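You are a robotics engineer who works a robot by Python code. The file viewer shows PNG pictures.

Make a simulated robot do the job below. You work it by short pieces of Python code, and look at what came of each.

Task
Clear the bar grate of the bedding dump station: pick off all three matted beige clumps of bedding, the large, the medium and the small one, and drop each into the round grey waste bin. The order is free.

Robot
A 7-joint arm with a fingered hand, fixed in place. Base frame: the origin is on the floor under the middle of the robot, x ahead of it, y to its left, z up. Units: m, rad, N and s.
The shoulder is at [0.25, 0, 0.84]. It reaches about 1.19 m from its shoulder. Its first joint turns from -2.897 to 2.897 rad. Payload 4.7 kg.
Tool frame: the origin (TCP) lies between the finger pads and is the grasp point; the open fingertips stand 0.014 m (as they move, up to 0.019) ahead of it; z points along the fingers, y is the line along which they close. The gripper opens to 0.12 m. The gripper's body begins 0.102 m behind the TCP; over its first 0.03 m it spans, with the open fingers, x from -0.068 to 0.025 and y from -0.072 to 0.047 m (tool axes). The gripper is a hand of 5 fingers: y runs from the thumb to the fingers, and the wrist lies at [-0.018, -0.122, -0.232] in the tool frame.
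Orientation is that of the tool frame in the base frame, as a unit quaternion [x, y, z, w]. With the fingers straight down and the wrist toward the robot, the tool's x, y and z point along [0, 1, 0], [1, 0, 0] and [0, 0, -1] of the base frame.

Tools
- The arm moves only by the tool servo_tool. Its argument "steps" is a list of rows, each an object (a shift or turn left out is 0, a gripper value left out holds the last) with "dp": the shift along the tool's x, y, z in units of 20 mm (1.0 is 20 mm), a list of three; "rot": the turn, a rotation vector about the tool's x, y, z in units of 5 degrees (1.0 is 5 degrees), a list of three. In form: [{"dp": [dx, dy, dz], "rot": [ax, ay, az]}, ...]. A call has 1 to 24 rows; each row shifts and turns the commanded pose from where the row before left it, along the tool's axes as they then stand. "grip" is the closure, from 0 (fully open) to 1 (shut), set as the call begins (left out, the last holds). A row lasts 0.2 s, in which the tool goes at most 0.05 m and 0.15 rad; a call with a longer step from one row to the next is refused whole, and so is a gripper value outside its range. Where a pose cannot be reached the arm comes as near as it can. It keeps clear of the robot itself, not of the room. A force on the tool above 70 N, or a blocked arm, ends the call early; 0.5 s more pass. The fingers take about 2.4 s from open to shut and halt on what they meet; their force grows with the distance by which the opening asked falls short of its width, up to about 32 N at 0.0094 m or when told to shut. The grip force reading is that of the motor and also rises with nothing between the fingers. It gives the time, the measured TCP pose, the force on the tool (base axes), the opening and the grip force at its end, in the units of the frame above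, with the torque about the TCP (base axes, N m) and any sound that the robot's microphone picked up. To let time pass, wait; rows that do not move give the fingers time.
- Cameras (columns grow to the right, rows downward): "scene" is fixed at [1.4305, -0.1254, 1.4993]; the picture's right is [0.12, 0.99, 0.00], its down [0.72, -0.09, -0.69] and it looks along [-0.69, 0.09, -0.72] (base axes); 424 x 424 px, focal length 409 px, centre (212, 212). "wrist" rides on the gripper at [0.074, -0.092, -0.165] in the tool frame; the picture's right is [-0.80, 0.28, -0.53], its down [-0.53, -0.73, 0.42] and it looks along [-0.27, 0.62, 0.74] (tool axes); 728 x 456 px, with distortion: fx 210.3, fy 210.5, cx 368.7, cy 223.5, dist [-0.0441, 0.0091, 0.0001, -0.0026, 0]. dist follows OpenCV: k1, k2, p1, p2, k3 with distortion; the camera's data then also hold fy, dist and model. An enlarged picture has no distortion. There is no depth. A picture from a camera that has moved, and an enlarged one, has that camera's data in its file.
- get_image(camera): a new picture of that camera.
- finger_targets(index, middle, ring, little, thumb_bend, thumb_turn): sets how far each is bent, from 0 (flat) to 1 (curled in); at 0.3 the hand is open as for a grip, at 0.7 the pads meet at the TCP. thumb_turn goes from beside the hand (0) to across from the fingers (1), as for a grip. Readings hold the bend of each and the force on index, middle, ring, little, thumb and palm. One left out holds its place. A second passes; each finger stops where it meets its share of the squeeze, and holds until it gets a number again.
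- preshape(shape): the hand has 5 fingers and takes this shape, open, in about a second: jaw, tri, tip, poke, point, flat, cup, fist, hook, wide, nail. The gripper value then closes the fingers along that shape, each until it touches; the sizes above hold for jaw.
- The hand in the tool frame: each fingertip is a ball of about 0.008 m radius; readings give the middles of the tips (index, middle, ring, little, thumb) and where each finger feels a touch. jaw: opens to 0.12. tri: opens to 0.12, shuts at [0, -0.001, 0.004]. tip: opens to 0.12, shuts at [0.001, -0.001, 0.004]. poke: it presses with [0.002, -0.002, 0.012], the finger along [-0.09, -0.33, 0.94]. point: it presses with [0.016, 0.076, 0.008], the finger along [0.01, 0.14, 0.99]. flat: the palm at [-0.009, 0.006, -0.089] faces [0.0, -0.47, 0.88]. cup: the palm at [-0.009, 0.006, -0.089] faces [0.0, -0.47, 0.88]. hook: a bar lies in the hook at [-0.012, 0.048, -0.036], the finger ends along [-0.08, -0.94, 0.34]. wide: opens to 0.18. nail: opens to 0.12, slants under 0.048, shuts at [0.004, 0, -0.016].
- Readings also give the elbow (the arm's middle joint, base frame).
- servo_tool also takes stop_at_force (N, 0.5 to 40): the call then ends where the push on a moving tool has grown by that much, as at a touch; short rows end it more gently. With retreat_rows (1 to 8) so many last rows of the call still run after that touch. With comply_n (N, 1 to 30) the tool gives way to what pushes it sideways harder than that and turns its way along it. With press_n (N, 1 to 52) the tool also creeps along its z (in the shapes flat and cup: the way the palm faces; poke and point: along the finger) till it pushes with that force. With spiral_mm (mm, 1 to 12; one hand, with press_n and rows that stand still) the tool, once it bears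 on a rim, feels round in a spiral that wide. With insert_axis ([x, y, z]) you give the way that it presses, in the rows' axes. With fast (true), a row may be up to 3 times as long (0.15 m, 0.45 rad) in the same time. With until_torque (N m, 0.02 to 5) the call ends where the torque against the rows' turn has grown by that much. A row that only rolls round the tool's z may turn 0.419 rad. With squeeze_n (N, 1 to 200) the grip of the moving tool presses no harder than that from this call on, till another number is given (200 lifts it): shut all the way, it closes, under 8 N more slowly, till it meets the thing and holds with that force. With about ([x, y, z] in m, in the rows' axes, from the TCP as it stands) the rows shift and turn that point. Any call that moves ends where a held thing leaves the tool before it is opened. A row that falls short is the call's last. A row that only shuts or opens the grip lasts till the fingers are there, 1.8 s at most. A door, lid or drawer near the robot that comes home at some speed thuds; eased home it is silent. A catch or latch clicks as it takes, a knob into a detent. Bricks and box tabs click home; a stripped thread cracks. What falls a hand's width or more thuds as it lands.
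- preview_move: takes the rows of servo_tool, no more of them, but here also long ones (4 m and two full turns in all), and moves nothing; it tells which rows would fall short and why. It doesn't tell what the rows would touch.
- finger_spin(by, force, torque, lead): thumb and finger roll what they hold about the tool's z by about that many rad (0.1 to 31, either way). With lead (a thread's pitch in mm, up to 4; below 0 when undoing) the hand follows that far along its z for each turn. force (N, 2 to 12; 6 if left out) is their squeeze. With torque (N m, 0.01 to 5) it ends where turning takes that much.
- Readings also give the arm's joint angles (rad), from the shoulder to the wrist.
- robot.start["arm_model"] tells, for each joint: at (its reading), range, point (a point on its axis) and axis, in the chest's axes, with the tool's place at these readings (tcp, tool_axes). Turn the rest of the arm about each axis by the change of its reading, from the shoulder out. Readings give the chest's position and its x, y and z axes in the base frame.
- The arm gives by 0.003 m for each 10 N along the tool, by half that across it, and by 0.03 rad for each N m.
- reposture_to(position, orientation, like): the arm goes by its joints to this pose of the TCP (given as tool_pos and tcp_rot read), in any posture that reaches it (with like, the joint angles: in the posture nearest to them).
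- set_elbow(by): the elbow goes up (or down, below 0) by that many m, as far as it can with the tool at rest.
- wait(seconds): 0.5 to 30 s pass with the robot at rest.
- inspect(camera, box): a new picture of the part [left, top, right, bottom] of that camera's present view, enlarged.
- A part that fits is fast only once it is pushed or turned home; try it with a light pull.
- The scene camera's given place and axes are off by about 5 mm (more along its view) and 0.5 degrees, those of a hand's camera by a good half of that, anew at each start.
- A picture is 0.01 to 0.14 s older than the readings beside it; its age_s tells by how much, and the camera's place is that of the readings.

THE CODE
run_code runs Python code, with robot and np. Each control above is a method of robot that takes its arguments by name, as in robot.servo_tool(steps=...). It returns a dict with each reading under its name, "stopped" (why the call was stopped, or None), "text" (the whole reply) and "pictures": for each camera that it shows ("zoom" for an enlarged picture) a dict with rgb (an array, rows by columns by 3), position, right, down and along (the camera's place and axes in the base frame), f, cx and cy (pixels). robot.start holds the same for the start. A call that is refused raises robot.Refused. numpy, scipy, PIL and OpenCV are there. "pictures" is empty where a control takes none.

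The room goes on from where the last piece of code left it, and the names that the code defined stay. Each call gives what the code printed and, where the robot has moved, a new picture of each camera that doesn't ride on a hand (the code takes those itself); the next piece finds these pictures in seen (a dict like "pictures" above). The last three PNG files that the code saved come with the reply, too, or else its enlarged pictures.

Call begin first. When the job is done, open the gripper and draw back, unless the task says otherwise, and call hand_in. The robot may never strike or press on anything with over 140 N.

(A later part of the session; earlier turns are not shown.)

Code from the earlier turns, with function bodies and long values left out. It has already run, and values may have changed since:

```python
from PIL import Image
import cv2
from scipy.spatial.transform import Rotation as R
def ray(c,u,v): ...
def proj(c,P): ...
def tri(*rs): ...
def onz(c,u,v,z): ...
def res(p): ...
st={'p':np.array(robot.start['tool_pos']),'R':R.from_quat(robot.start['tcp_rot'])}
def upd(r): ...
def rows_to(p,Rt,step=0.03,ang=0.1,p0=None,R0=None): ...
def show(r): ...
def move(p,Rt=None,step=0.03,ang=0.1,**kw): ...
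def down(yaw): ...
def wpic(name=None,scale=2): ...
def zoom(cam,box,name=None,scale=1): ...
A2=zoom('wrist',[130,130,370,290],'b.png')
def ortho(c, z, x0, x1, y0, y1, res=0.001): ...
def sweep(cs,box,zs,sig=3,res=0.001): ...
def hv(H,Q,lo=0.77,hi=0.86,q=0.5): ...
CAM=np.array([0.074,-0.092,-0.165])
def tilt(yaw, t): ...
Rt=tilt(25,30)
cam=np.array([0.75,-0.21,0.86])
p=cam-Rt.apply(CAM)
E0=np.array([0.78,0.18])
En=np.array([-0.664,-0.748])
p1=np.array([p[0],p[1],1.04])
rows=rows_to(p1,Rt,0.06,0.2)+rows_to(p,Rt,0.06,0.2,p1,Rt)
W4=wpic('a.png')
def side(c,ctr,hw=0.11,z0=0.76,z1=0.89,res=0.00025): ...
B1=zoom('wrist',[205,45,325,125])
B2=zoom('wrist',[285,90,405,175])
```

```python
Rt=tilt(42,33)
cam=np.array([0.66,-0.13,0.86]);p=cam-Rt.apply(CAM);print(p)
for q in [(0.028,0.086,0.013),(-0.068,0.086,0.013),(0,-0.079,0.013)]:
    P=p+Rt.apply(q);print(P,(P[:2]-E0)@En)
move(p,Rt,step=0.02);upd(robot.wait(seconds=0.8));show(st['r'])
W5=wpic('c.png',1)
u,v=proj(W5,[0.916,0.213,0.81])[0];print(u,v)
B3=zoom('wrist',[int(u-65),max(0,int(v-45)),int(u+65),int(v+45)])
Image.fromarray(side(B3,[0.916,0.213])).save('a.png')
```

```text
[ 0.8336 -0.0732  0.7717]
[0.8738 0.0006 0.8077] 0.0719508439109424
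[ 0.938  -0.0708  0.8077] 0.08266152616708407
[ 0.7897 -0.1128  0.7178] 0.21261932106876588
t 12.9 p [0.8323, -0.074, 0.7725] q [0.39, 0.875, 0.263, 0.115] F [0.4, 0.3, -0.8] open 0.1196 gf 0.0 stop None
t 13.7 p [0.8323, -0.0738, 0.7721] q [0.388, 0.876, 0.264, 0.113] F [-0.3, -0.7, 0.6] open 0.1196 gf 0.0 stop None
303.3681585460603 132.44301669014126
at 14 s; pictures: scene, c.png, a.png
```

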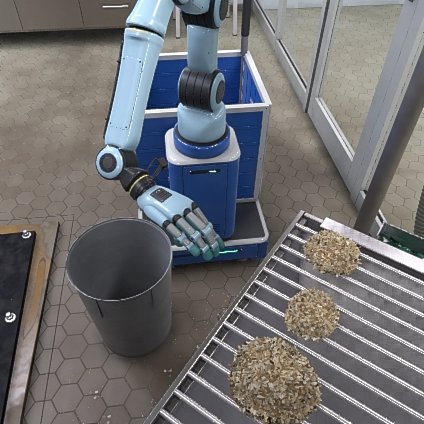

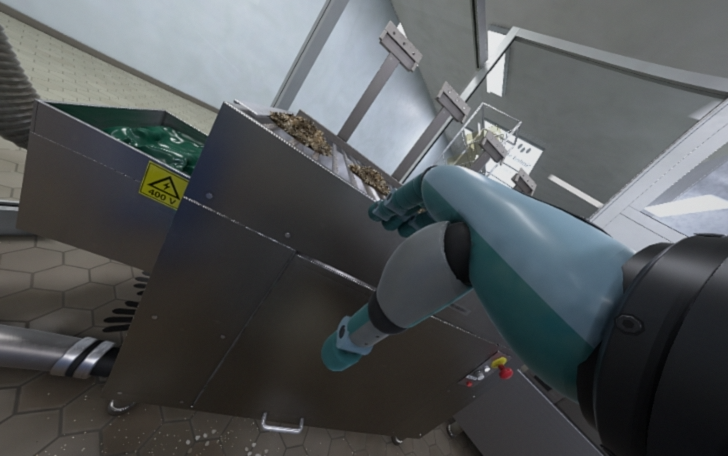

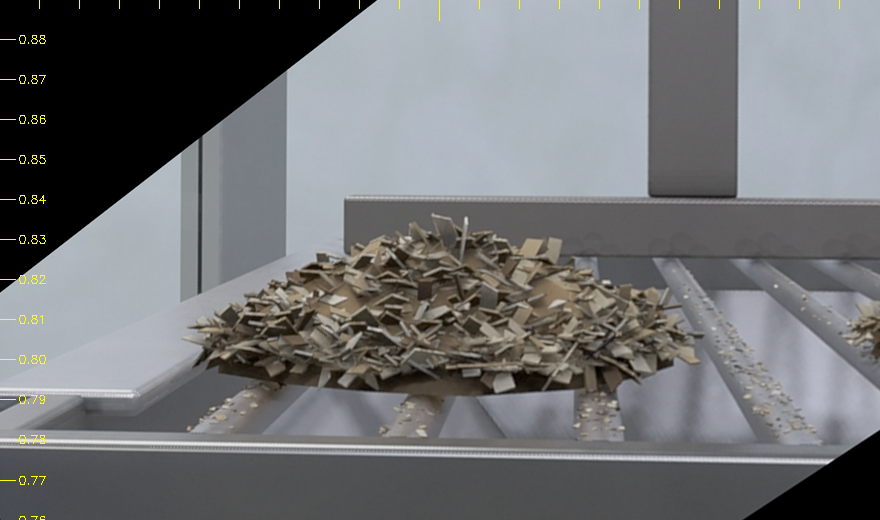

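```python
move([0.80,-0.10,0.98],Rt)
move([0.85,-0.05,0.98],down(48))
r=upd(robot.preshape(shape='wide'));print(r['text'])
TIPS={}
for g in [0,0.1,0.2,0.3,0.4,0.5,0.6]:
    r=upd(robot.servo_tool(steps=[{}]*3,grip=g));TIPS[g]=np.array(r['fingertips'])
    print(g,r['opening'],r['grasp_force'],r['bend'],r['fingertips'])
r=upd(robot.servo_tool(steps=[{}]*3,grip=0.2))
zoom('scene',[130,30,290,190],'a.png',2);wpic('b.png');
```

```text
t 15.7 p [0.8021, -0.0998, 0.9806] q [0.389, 0.877, 0.258, 0.115] F [-0.5, 0.1, -0.1] open 0.1196 gf 0.0 stop None
t 17.4 p [0.8501, -0.0485, 0.9815] q [0.363, 0.932, -0.003, 0.0] F [0.6, 0.8, 0.3] open 0.1196 gf 0.0 stop None
clock: 18.3
tool_pos: [0.8502, -0.0487, 0.9818]
tcp_rot: [0.362, 0.932, -0.002, 0.002]
wrist_force: [0.1, 0.2, 0.2]
ft_torque: [-0.03, 0.0, 0.03]
opening: 0.1783
grasp_force: 0.1
shape: wide
bend: [0.14, 0.17, 0.16, 0.03, 0.0, 1.0]
finger forces: [0.1, 0.0, 0.1, 0.1, 0.0, 0.1]
fingertips: [[0.0075, 0.0979, -0.0199], [-0.013, 0.0956, -0.0163], [-0.0331, 0.094, -0.0188], [-0.0534, 0.089, -0.0397], [0.0021, -0.0983, -0.0181]]
joint angles: [0.276, -0.073, 0.501, 1.412, 0.653, 1.075, -1.36]
elbow: [0.3655, -0.033, 1.2867]
chest position: [0.2513, -0.0008, 0.8403]
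chest axes: [[1.0, 0.0001, -0.0001], [-0.0001, 1.0, 0.0], [0.0001, 0.0, 1.0]]
0 0.1791 0.2 [0.14, 0.15, 0.12, 0.0, 0.0, 1.0] [[0.0075, 0.0979, -0.0199], [-0.0135, 0.0993, -0.0185], [-0.0334, 0.0985, -0.0227], [-0.0552, 0.092, -0.046], [-0.0009, -0.0997, -0.0188]]
0.1 0.1632 0.1 [0.2, 0.2, 0.18, 0.07, 0.0, 1.0] [[0.0068, 0.0885, -0.0103], [-0.013, 0.0889, -0.0102], [-0.0326, 0.0909, -0.0151], [-0.0533, 0.0856, -0.0383], [-0.0002, -0.0921, -0.0099]]
0.2 0.1435 0.0 [0.25, 0.25, 0.24, 0.18, 0.0, 1.0] [[0.0077, 0.0803, -0.0031], [-0.0131, 0.0797, -0.0027], [-0.0331, 0.0808, -0.0072], [-0.0508, 0.0776, -0.0303], [0.0006, -0.0808, -0.0052]]
0.3 0.127 0.1 [0.3, 0.29, 0.29, 0.27, 0.37, 0.97] [[0.0077, 0.0708, 0.0023], [-0.0128, 0.0707, 0.0038], [-0.0316, 0.072, -0.0023], [-0.0511, 0.0705, -0.0238], [-0.0006, -0.0717, 0.0005]]
0.4 0.1071 0.0 [0.34, 0.34, 0.34, 0.37, 0.35, 0.98] [[0.0069, 0.0615, 0.0047], [-0.0126, 0.0621, 0.0056], [-0.0318, 0.0636, -0.0001], [-0.0496, 0.0599, -0.0178], [-0.0003, -0.0631, 0.0038]]
0.5 0.091 0.1 [0.4, 0.4, 0.4, 0.43, 0.39, 0.99] [[0.0078, 0.0528, 0.005], [-0.0138, 0.0537, 0.005], [-0.0321, 0.0546, 0.0], [-0.0512, 0.0515, -0.0152], [-0.0006, -0.0551, 0.004]]
0.6 0.0724 0.1 [0.46, 0.46, 0.46, 0.46, 0.46, 1.0] [[0.0071, 0.0437, 0.0051], [-0.0128, 0.0442, 0.0051], [-0.033, 0.0451, -0.0005], [-0.051, 0.0474, -0.0135], [-0.0002, -0.0448, 0.0037]]
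at 30 s; pictures: scene, a.png, b.png
```

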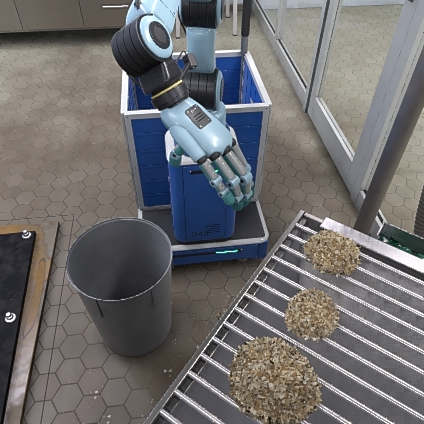

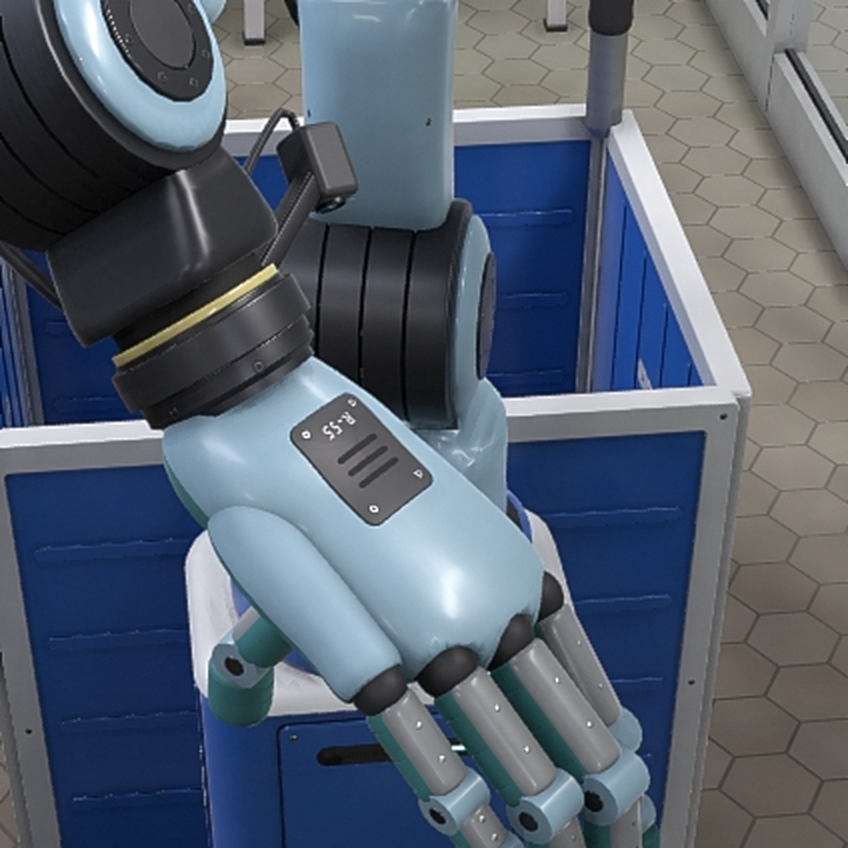

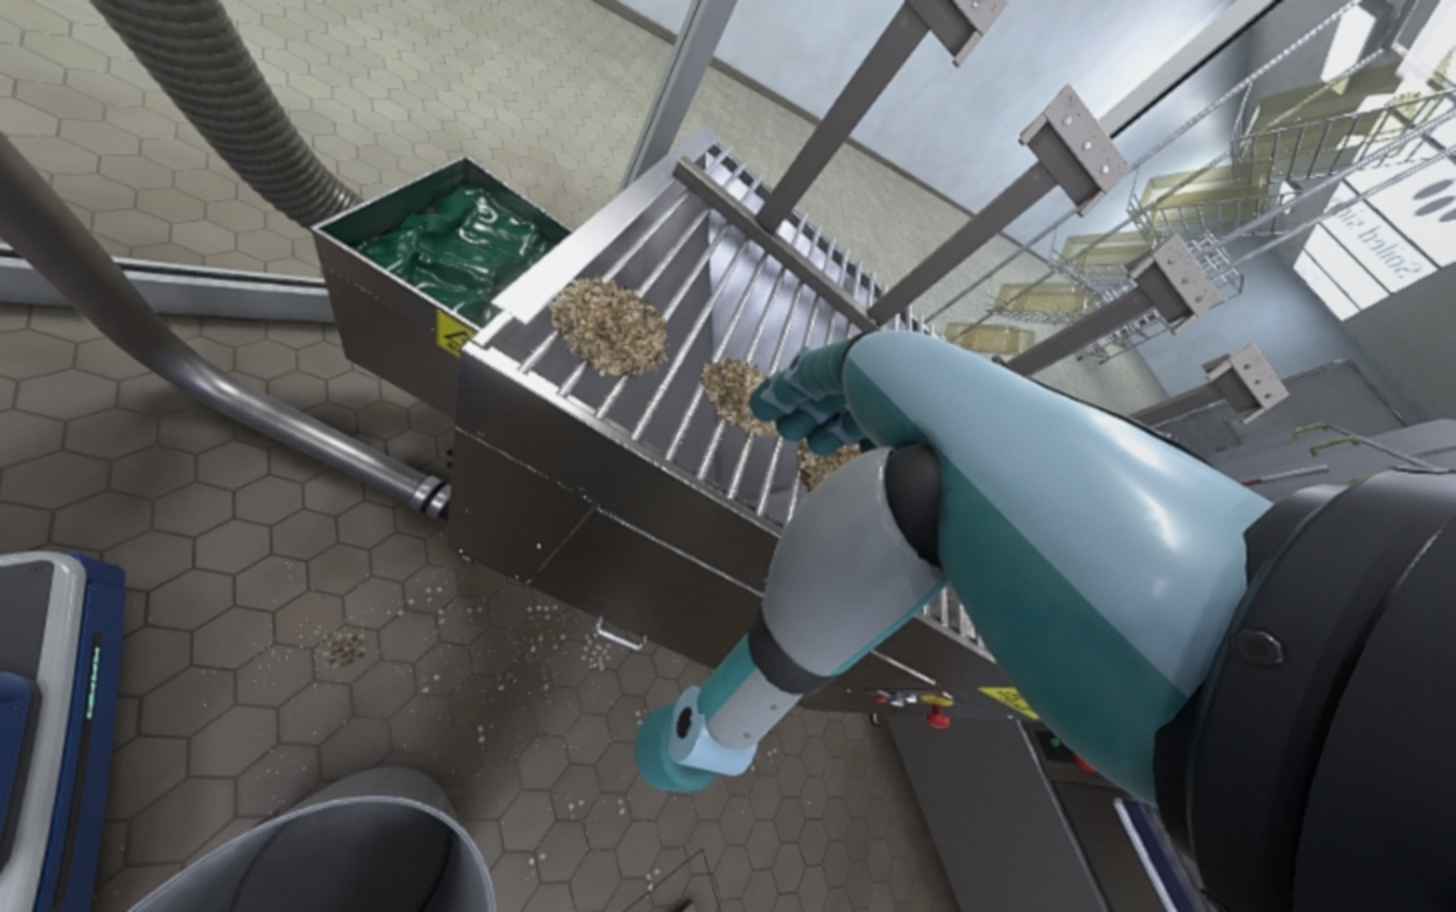

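```python
YAW=48.0
def UV():
    a=np.radians(YAW);return np.array([np.cos(a),np.sin(a),0]),np.array([np.sin(a),-np.cos(a),0])
def g2w(u,v,z):
    U,V=UV();return u*U+v*V+np.array([0,0,z])
def w2g(p):
    U,V=UV();p=np.array(p);return np.stack([p@U,p@V,p[...,2]],-1)
def gortho(c,z,u0,u1,v0,v1,res=0.0004,marks=(),gam=0.8):
    U,V=UV();us=np.arange(u1,u0,-res);vs=np.arange(v0,v1,res)
    A,B=np.meshgrid(us,vs,indexing='ij')
    P=A[...,None]*U+B[...,None]*V+np.array([0,0,z])
    uv=proj(c,P.reshape(-1,3)).reshape(*A.shape,2).astype('f4')
    im=cv2.remap(c['rgb'],uv[...,0],uv[...,1],cv2.INTER_CUBIC)
    im=(255*(im/255.)**gam).astype('u1')
    for k in range(int(np.ceil(u0*100)),int(u1*100)+1):
        y=int(round((u1-k/100)/res));cv2.line(im,(0,y),(8,y),(255,255,0),1)
        if k%2==0: cv2.putText(im,'%.2f'%(k/100),(10,y+4),0,0.4,(255,255,0))
    for k in range(int(np.ceil(v0*100)),int(v1*100)+1):
        x=int(round((k/100-v0)/res));cv2.line(im,(x,0),(x,8),(255,255,0),1)
        if k%2==0: cv2.putText(im,'%.2f'%(k/100),(x-14,20),0,0.4,(255,255,0))
    for m in marks:
        cv2.circle(im,(int((m[1]-v0)/res),int((u1-m[0])/res)),int(0.008/res),(255,0,0),1)
    return im
def tipsw():
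    return st['p']+st['R'].apply(np.array(st['r']['fingertips']))
print(w2g([[0.916,0.213,0.8],[1.06,0.122,0.8],[1.175,0.018,0.8],[0.78,0.18,0.8]]))
move([1.06,0.122,0.98],down(48));move([1.06,0.122,0.90],down(48),step=0.02)
upd(robot.wait(seconds=1));show(st['r'])
W6=wpic('c.png')
C1=zoom('wrist',[130,150,480,400])
Image.fromarray(gortho(C1,0.797,0.64,0.96,0.44,0.92,0.0005,w2g(tipsw()))).save('a.png')
Image.fromarray(gortho(A2,0.797,0.64,0.96,0.44,0.96,0.0005)).save('b.png')
print(proj(W6,tipsw())*2)
```

```text
[[0.7712 0.5382 0.8   ]
 [0.7999 0.7061 0.8   ]
 [0.7996 0.8612 0.8   ]
 [0.6557 0.4592 0.8   ]]
t 32.9 p [1.0585, 0.1216, 0.9799] q [0.356, 0.934, 0.0, -0.001] F [-0.7, -0.1, -0.1] open 0.1447 gf 0.0 stop None
t 34.2 p [1.0594, 0.1229, 0.8997] q [0.359, 0.933, 0.001, 0.002] F [0.5, -0.5, -0.4] open 0.1447 gf 0.1 stop None
t 35.2 p [1.0596, 0.1229, 0.8993] q [0.36, 0.933, 0.0, 0.002] F [-0.5, 0.9, -0.1] open 0.1447 gf 0.1 stop None
[[766.7259 411.1032]
 [794.1119 430.247 ]
 [825.5421 445.6967]
 [873.3427 448.8732]
 [675.2806 734.5903]]
at 35 s; pictures: scene, c.png, a.png, b.png
```

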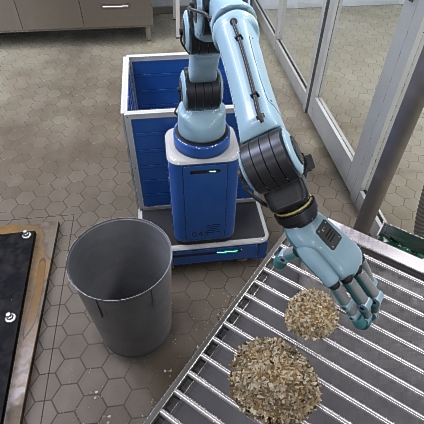

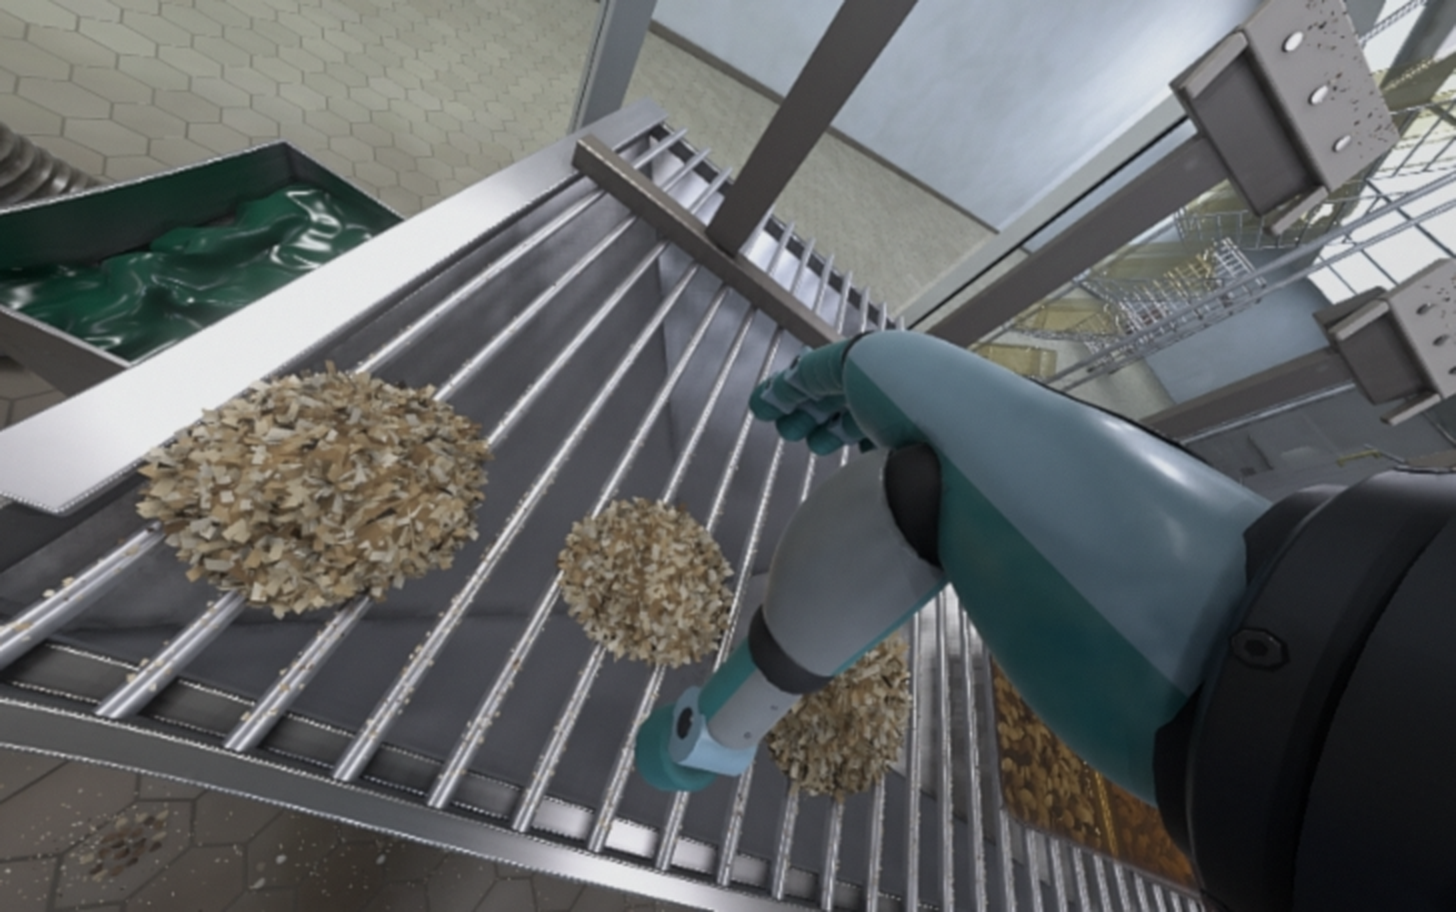

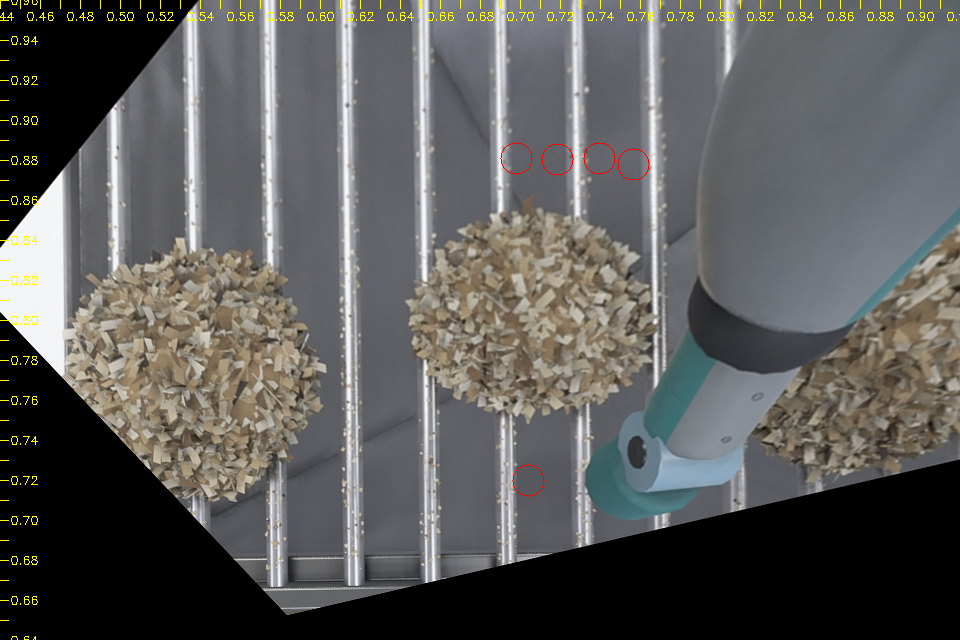

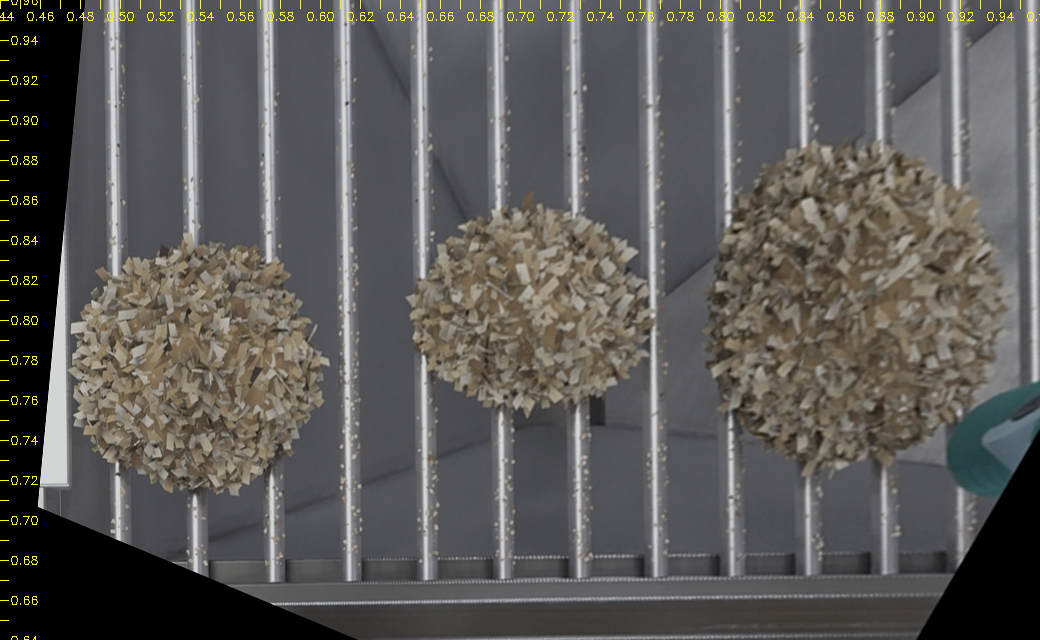

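```python
RG=down(48.9)
def settle(p,Rt,n=2,tol=0.0012):
    for i in range(n):
        upd(robot.wait(seconds=0.5))
        if np.linalg.norm(st['p']-p)<tol and (st['R'].inv()*Rt).magnitude()<0.008: break
        upd(robot.servo_tool(steps=rows_to(p,Rt)+[{}]))
    print('at',w2g(st['p']),'rot err',np.degrees((Rt.inv()*st['R']).as_rotvec()))
def info():
    r=st['r'];print('tcp',w2g(st['p']),'F',r['wrist_force'],'T',r['ft_torque'],'open',r['opening'],'gf',r['grasp_force'],'ff',r['finger forces'],'stop',r['stopped']);print(w2g(tipsw()))
upd(robot.servo_tool(steps=[{}],grip=0.3))
p=g2w(0.803,0.708,0.835);move(p,RG,step=0.015);settle(p,RG);info()
C2=zoom('wrist',[230,160,470,420],'b.png',1)
Image.fromarray(gortho(C2,0.797,0.68,0.92,0.58,0.82,0.0003,w2g(tipsw()))).save('a.png')
```

```text
t 37.6 p [1.0633, 0.1237, 0.8334] q [0.352, 0.936, -0.001, -0.002] F [0.5, 0.7, 0.3] open 0.1259 gf 0.0 stop None
at [0.8035 0.7087 0.8358] rot err [0.1878 0.1744 0.0121]
tcp [0.8035 0.7087 0.8358] F [-0.1, 0.2, 0.4] T [0.01, 0.01, 0.01] open 0.1259 gf 0.1 ff [0.0, 0.0, 0.0, 0.0, 0.0, 0.0] stop None
[[0.8741 0.7002 0.8338]
 [0.8752 0.721  0.8314]
 [0.8772 0.7411 0.8367]
 [0.8747 0.758  0.8592]
 [0.7319 0.7095 0.8343]]
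at 40 s; pictures: scene, b.png, a.png
```

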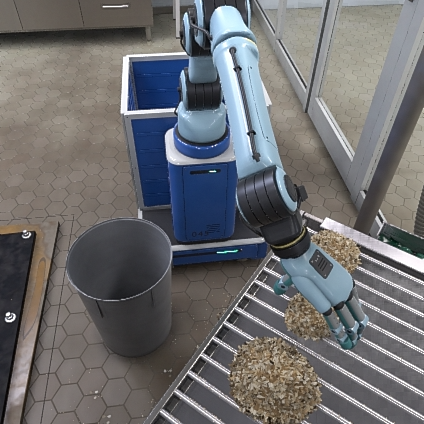

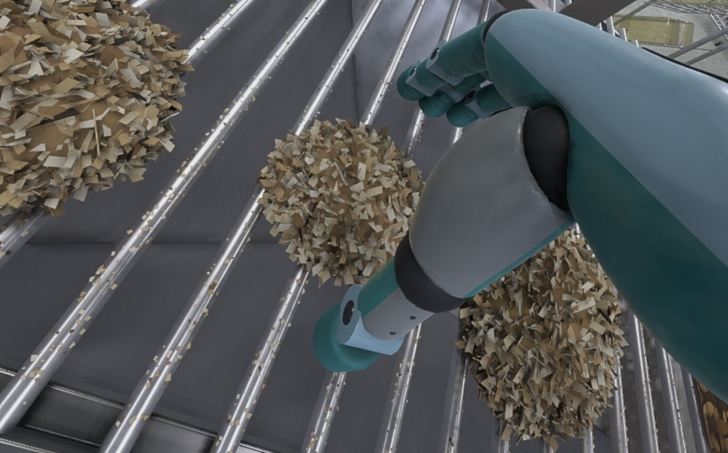

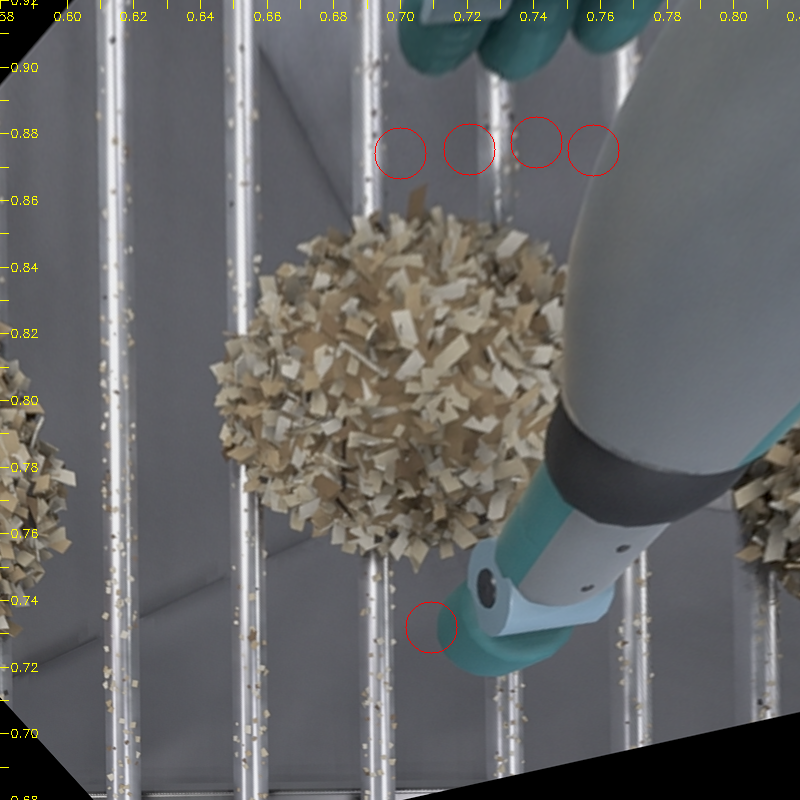

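```python
r=move(g2w(0.8035,0.708,0.797),RG,step=0.003,stop_at_force=3);print(r['text']);info()
C2=zoom('wrist',[280,170,460,400],'b.png',2)
zoom('scene',[260,260,390,370],'a.png',2);
```

```text
t 42.6 p [1.0644, 0.1222, 0.8088] q [0.351, 0.936, 0.001, -0.002] F [0.1, -0.2, 1.6] open 0.1254 gf 0.1 stop stopped in row 12: the force on the tool changed by as much as was asked; the commanded pose now lies on the row's line, as far along as the tool got
clock: 42.6
tool_pos: [1.0644, 0.1222, 0.8088]
tcp_rot: [0.351, 0.936, 0.001, -0.002]
wrist_force: [0.1, -0.2, 1.6]
ft_torque: [0.1, -0.09, -0.01]
opening: 0.1254
grasp_force: 0.1
shape: wide
bend: [0.29, 0.28, 0.28, 0.27, 0.36, 0.97]
finger forces: [1.5, 0.1, 0.0, 0.1, 0.1, 0.0]
fingertips: [[0.0074, 0.0707, 0.0018], [-0.0129, 0.0722, 0.0034], [-0.0335, 0.0732, -0.0012], [-0.0503, 0.0704, -0.0238], [0.0003, -0.0716, 0.0017]]
touch: [[0.0099, 0.0706, 0.0098], -, -, -, -]
joint angles: [-0.024, 0.468, 0.478, 1.016, 0.653, 0.826, -1.192]
elbow: [0.5836, 0.007, 1.1649]
joints allow a turn about the tool's z of: [0.698, -1.222]
chest position: [0.2513, -0.0008, 0.8403]
chest axes: [[1.0, 0.0, -0.0001], [0.0, 1.0, 0.0], [0.0001, 0.0, 1.0]]
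stopped in row 12: the force on the tool changed by as much as was asked; the commanded pose now lies on the row's line, as far along as the tool got
tcp [0.803  0.7092 0.8088] F [0.1, -0.2, 1.6] T [0.1, -0.09, -0.01] open 0.1254 gf 0.1 ff [1.5, 0.1, 0.0, 0.1, 0.1, 0.0] stop stopped in row 12: the force on the tool changed by as much as was asked; the commanded pose now lies on the row's line, as far along as the tool got
[[0.8736 0.7007 0.8071]
 [0.8754 0.721  0.8054]
 [0.8767 0.7416 0.8099]
 [0.8742 0.7585 0.8324]
 [0.7314 0.71   0.8071]]
at 43 s; pictures: scene, b.png, a.png
```

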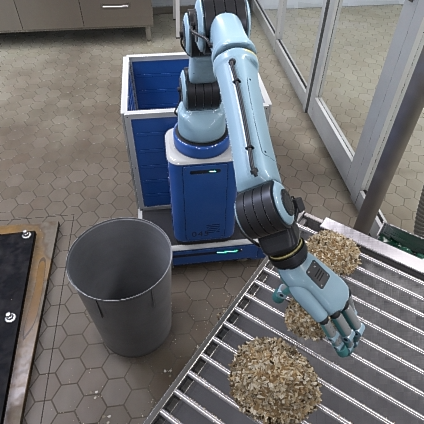

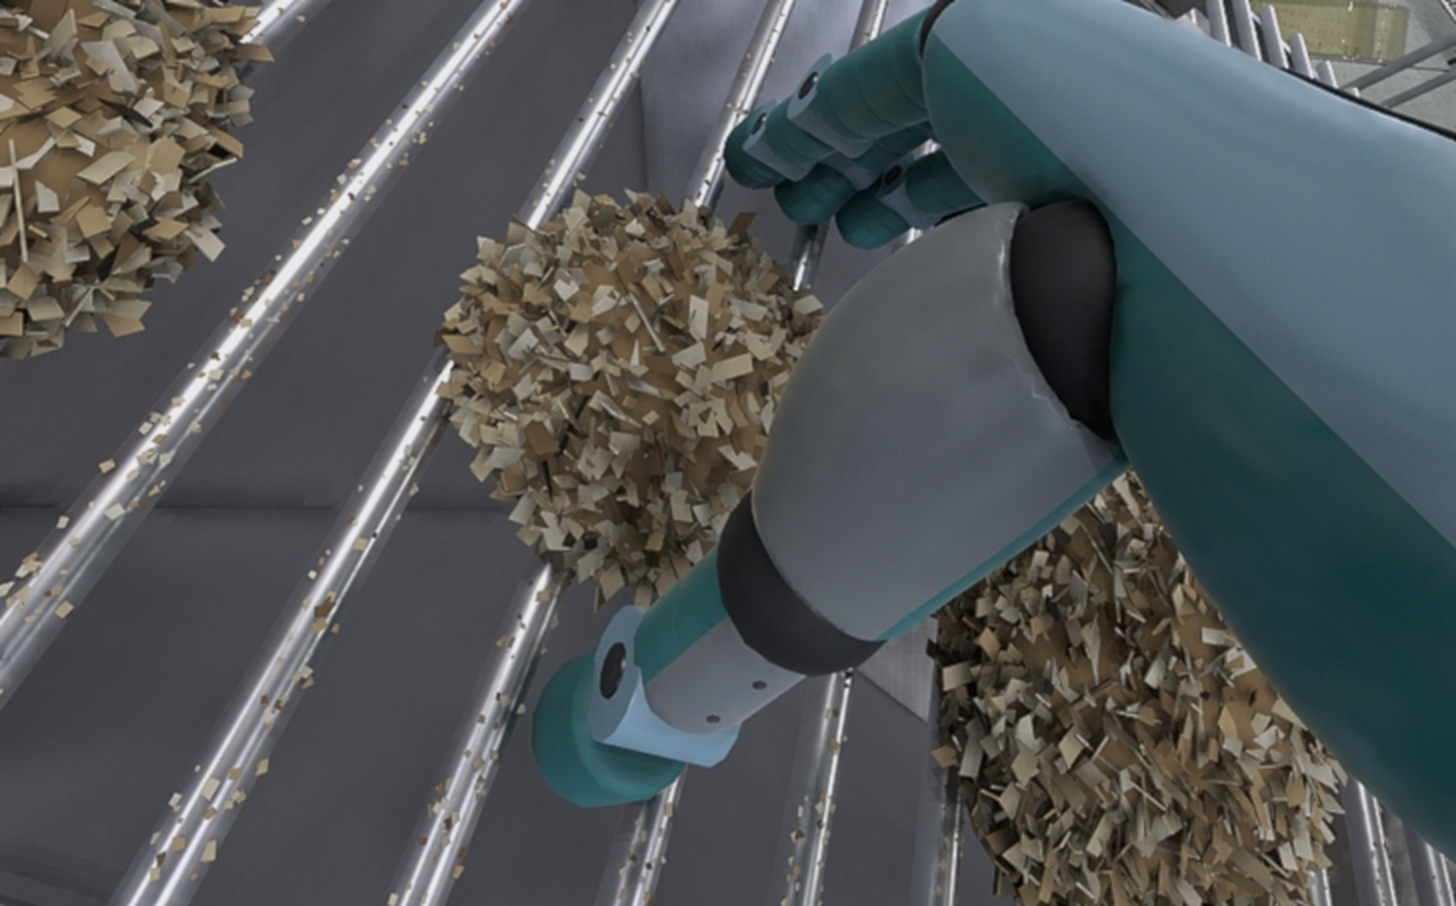

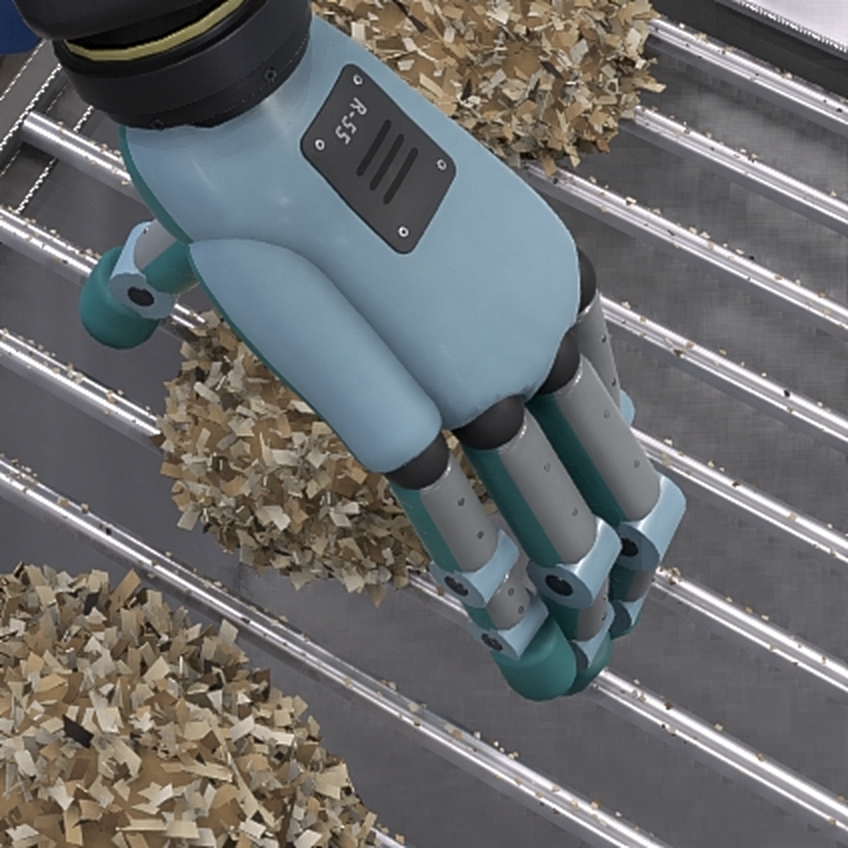

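```python
move(g2w(0.8035,0.7125,0.814),RG,step=0.003);upd(robot.wait(seconds=0.5));info()
r=move(g2w(0.8035,0.7125,0.797),RG,step=0.002,stop_at_force=3);info();print(r.get('touch'))
```

```text
t 43.8 p [1.0665, 0.1223, 0.8147] q [0.35, 0.937, 0.0, 0.003] F [0.9, 0.5, 0.2] open 0.1254 gf 0.1 stop None
tcp [0.8048 0.7107 0.8142] F [-0.3, 0.1, -0.2] T [-0.03, 0.03, 0.03] open 0.1254 gf 0.1 ff [0.1, 0.0, 0.0, 0.0, 0.1, 0.0] stop None
[[0.8753 0.7024 0.8125]
 [0.8772 0.7224 0.811 ]
 [0.8786 0.7429 0.8157]
 [0.876  0.7596 0.8384]
 [0.7332 0.7117 0.8123]]
t 45.5 p [1.0678, 0.1206, 0.8124] q [0.352, 0.936, 0.002, 0.003] F [0.3, -0.1, 1.0] open 0.1254 gf 0.0 stop stopped in row 4: the force on the tool changed by as much as was asked; the commanded pose now lies on the row's line, as far along as the tool got
tcp [0.8041 0.7128 0.8124] F [0.3, -0.1, 1.0] T [0.05, -0.04, 0.02] open 0.1254 gf 0.0 ff [0.1, 0.9, 0.1, 0.0, 0.0, 0.1] stop stopped in row 4: the force on the tool changed by as much as was asked; the commanded pose now lies on the row's line, as far along as the tool got
[[0.8746 0.7048 0.811 ]
 [0.8765 0.7248 0.8095]
 [0.8778 0.7453 0.8142]
 [0.8751 0.7621 0.8368]
 [0.7325 0.7135 0.8103]]
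[None, [-0.0152, 0.0748, 0.0125], None, None, None]
at 46 s; pictures: scene
```

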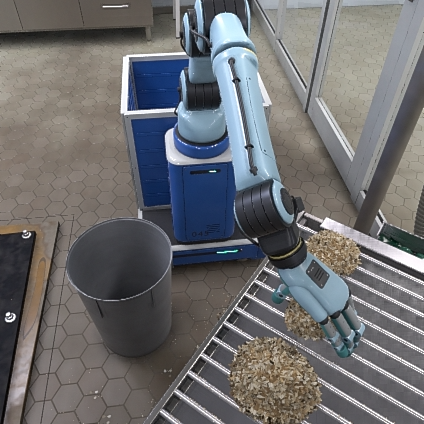

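```python
move(g2w(0.8035,0.7085,0.816),RG,step=0.003)
upd(robot.servo_tool(steps=[{}],grip=0.37));settle(g2w(0.8035,0.7085,0.816),RG,tol=0.0007);info()
r=move(g2w(0.8035,0.7085,0.800),RG,step=0.002,stop_at_force=3);info();print(r.get('touch'))
r=upd(robot.servo_tool(steps=[{}]*8,grip=1,squeeze_n=8));info();print(r.get('touch'),r['bend'])
C2=zoom('wrist',[280,170,460,400],'b.png',2)
zoom('scene',[260,260,390,370],'a.png',2);
```

```text
t 46.5 p [1.062, 0.125, 0.8164] q [0.35, 0.937, -0.004, -0.001] F [-1.1, -0.3, 0.3] open 0.1256 gf 0.0 stop None
at [0.8037 0.7096 0.815 ] rot err [0.0805 0.2147 0.0121]
tcp [0.8037 0.7096 0.815 ] F [-1.3, -0.2, 0.7] T [-0.01, 0.0, 0.0] open 0.112 gf 0.1 ff [0.0, 0.0, 0.0, 0.0, 0.0, 0.0] stop None
[[0.8638 0.7021 0.8086]
 [0.8681 0.7215 0.8106]
 [0.8702 0.7416 0.8156]
 [0.8664 0.7593 0.8346]
 [0.7379 0.7101 0.812 ]]
t 51.2 p [1.0655, 0.1221, 0.8106] q [0.35, 0.937, 0.0, 0.002] F [-0.4, 0.0, 0.3] open 0.1156 gf 0.1 stop stopped in row 6: the force on the tool changed by as much as was asked; the commanded pose now lies on the row's line, as far along as the tool got
tcp [0.8037 0.7101 0.8106] F [-0.4, 0.0, 0.3] T [0.03, -0.01, 0.06] open 0.1156 gf 0.1 ff [0.0, 1.0, 0.1, 0.0, 0.0, 0.0] stop stopped in row 6: the force on the tool changed by as much as was asked; the commanded pose now lies on the row's line, as far along as the tool got
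[[0.8721 0.7003 0.8077]
 [0.8682 0.7219 0.8064]
 [0.8703 0.7419 0.8116]
 [0.8665 0.7595 0.8308]
 [0.738  0.7108 0.8074]]
[None, [-0.0182, 0.0666, 0.0118], None, None, None]
tcp [0.8061 0.7095 0.8128] F [4.3, 4.2, 3.4] T [0.09, -0.05, -0.16] open 0.056 gf 0.0 ff [12.0, 11.1, 0.1, 0.0, 0.0, 0.1] stop None
[[0.8192 0.7029 0.8069]
 [0.809  0.7228 0.8075]
 [0.8082 0.7416 0.813 ]
 [0.8549 0.7588 0.8275]
 [0.735  0.7104 0.8099]]
[[0.0118, 0.0172, 0.0123], [-0.018, 0.0055, 0.0116], None, None, None] [0.65, 0.71, 0.71, 0.44, 0.33, 0.97]
at 57 s; pictures: scene, b.png, a.png
```

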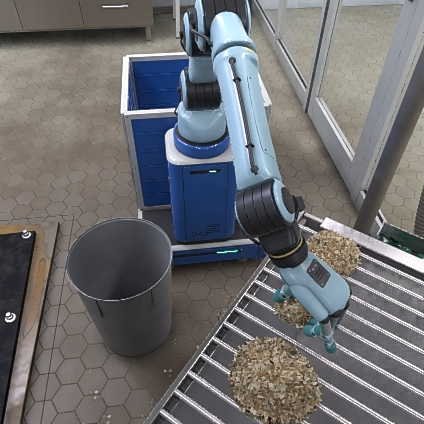

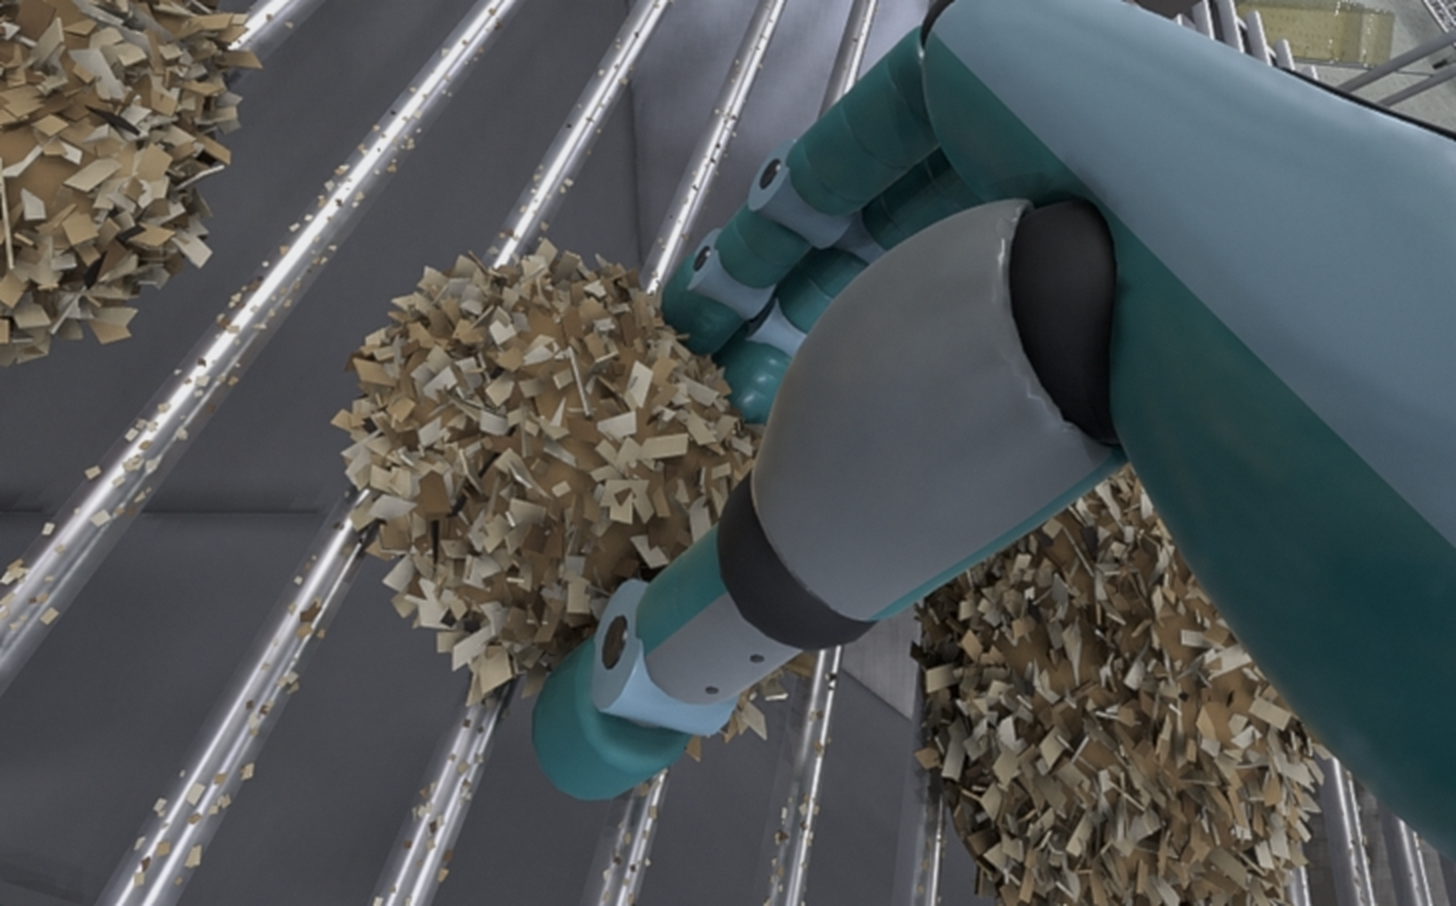

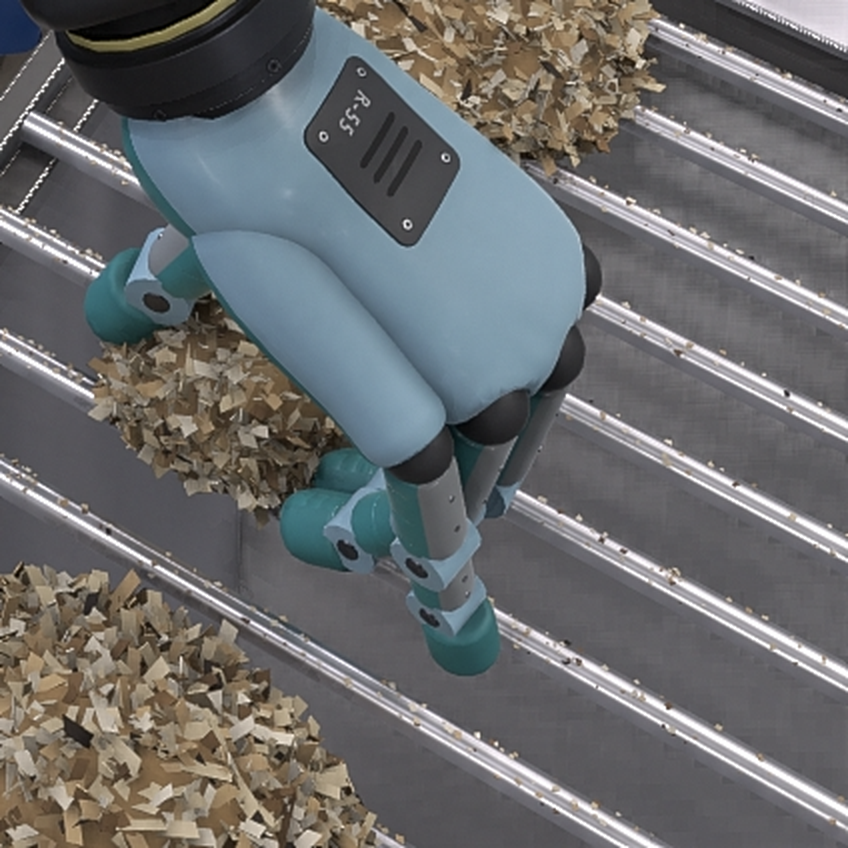

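```python
print(st['r']['text'])
r=move(st['p']+[0,0,0.006],RG,step=0.002);r=upd(robot.wait(seconds=1.5));info();print(r.get('touch'),r['bend'])
C2=zoom('wrist',[280,170,460,400],'b.png',2)
zoom('scene',[260,260,390,370],'a.png',2);
```

```text
clock: 56.2
tool_pos: [1.0666, 0.1243, 0.8128]
tcp_rot: [0.352, 0.936, 0.003, 0.004]
wrist_force: [4.3, 4.2, 3.4]
mean force: [0.97, 1.31, 1.89]
ft_torque: [0.09, -0.05, -0.16]
opening: 0.056
grasp_force: 0.0
shape: wide
bend: [0.65, 0.71, 0.71, 0.44, 0.33, 0.97]
finger forces: [12.0, 11.1, 0.1, 0.0, 0.0, 0.1]
fingertips: [[0.0064, 0.0132, 0.006], [-0.0133, 0.0027, 0.0054], [-0.0322, 0.0017, 0.0], [-0.0501, 0.0483, -0.014], [0.0, -0.0711, 0.0023]]
touch: [[0.0118, 0.0172, 0.0123], [-0.018, 0.0055, 0.0116], -, -, -]
joint angles: [-0.026, 0.463, 0.478, 1.016, 0.653, 0.82, -1.194]
elbow: [0.5804, 0.0102, 1.167]
joints allow a turn about the tool's z of: [0.698, -1.222]
chest position: [0.2513, -0.0007, 0.8403]
chest axes: [[1.0, 0.0, -0.0001], [0.0, 1.0, -0.0001], [0.0001, 0.0001, 1.0]]
t 57.7 p [1.0665, 0.1229, 0.8123] q [0.348, 0.938, -0.005, -0.002] F [3.0, 1.8, -3.6] open 0.0483 gf 8.1 stop None
tcp [0.805  0.7103 0.8125] F [3.0, 0.9, -4.2] T [0.01, -0.02, -0.06] open 0.0485 gf 7.6 ff [9.9, 8.6, 0.0, 0.0, 0.0, 0.1] stop None
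[[0.8058 0.7026 0.8076]
 [0.8056 0.7233 0.807 ]
 [0.8074 0.7425 0.8124]
 [0.8545 0.7594 0.8258]
 [0.7473 0.7118 0.808 ]]
[[0.0124, 0.0035, 0.0136], [-0.0186, 0.0034, 0.013], None, None, None] [0.71, 0.71, 0.71, 0.44, 0.33, 0.99]
at 59 s; pictures: scene, b.png, a.png
```

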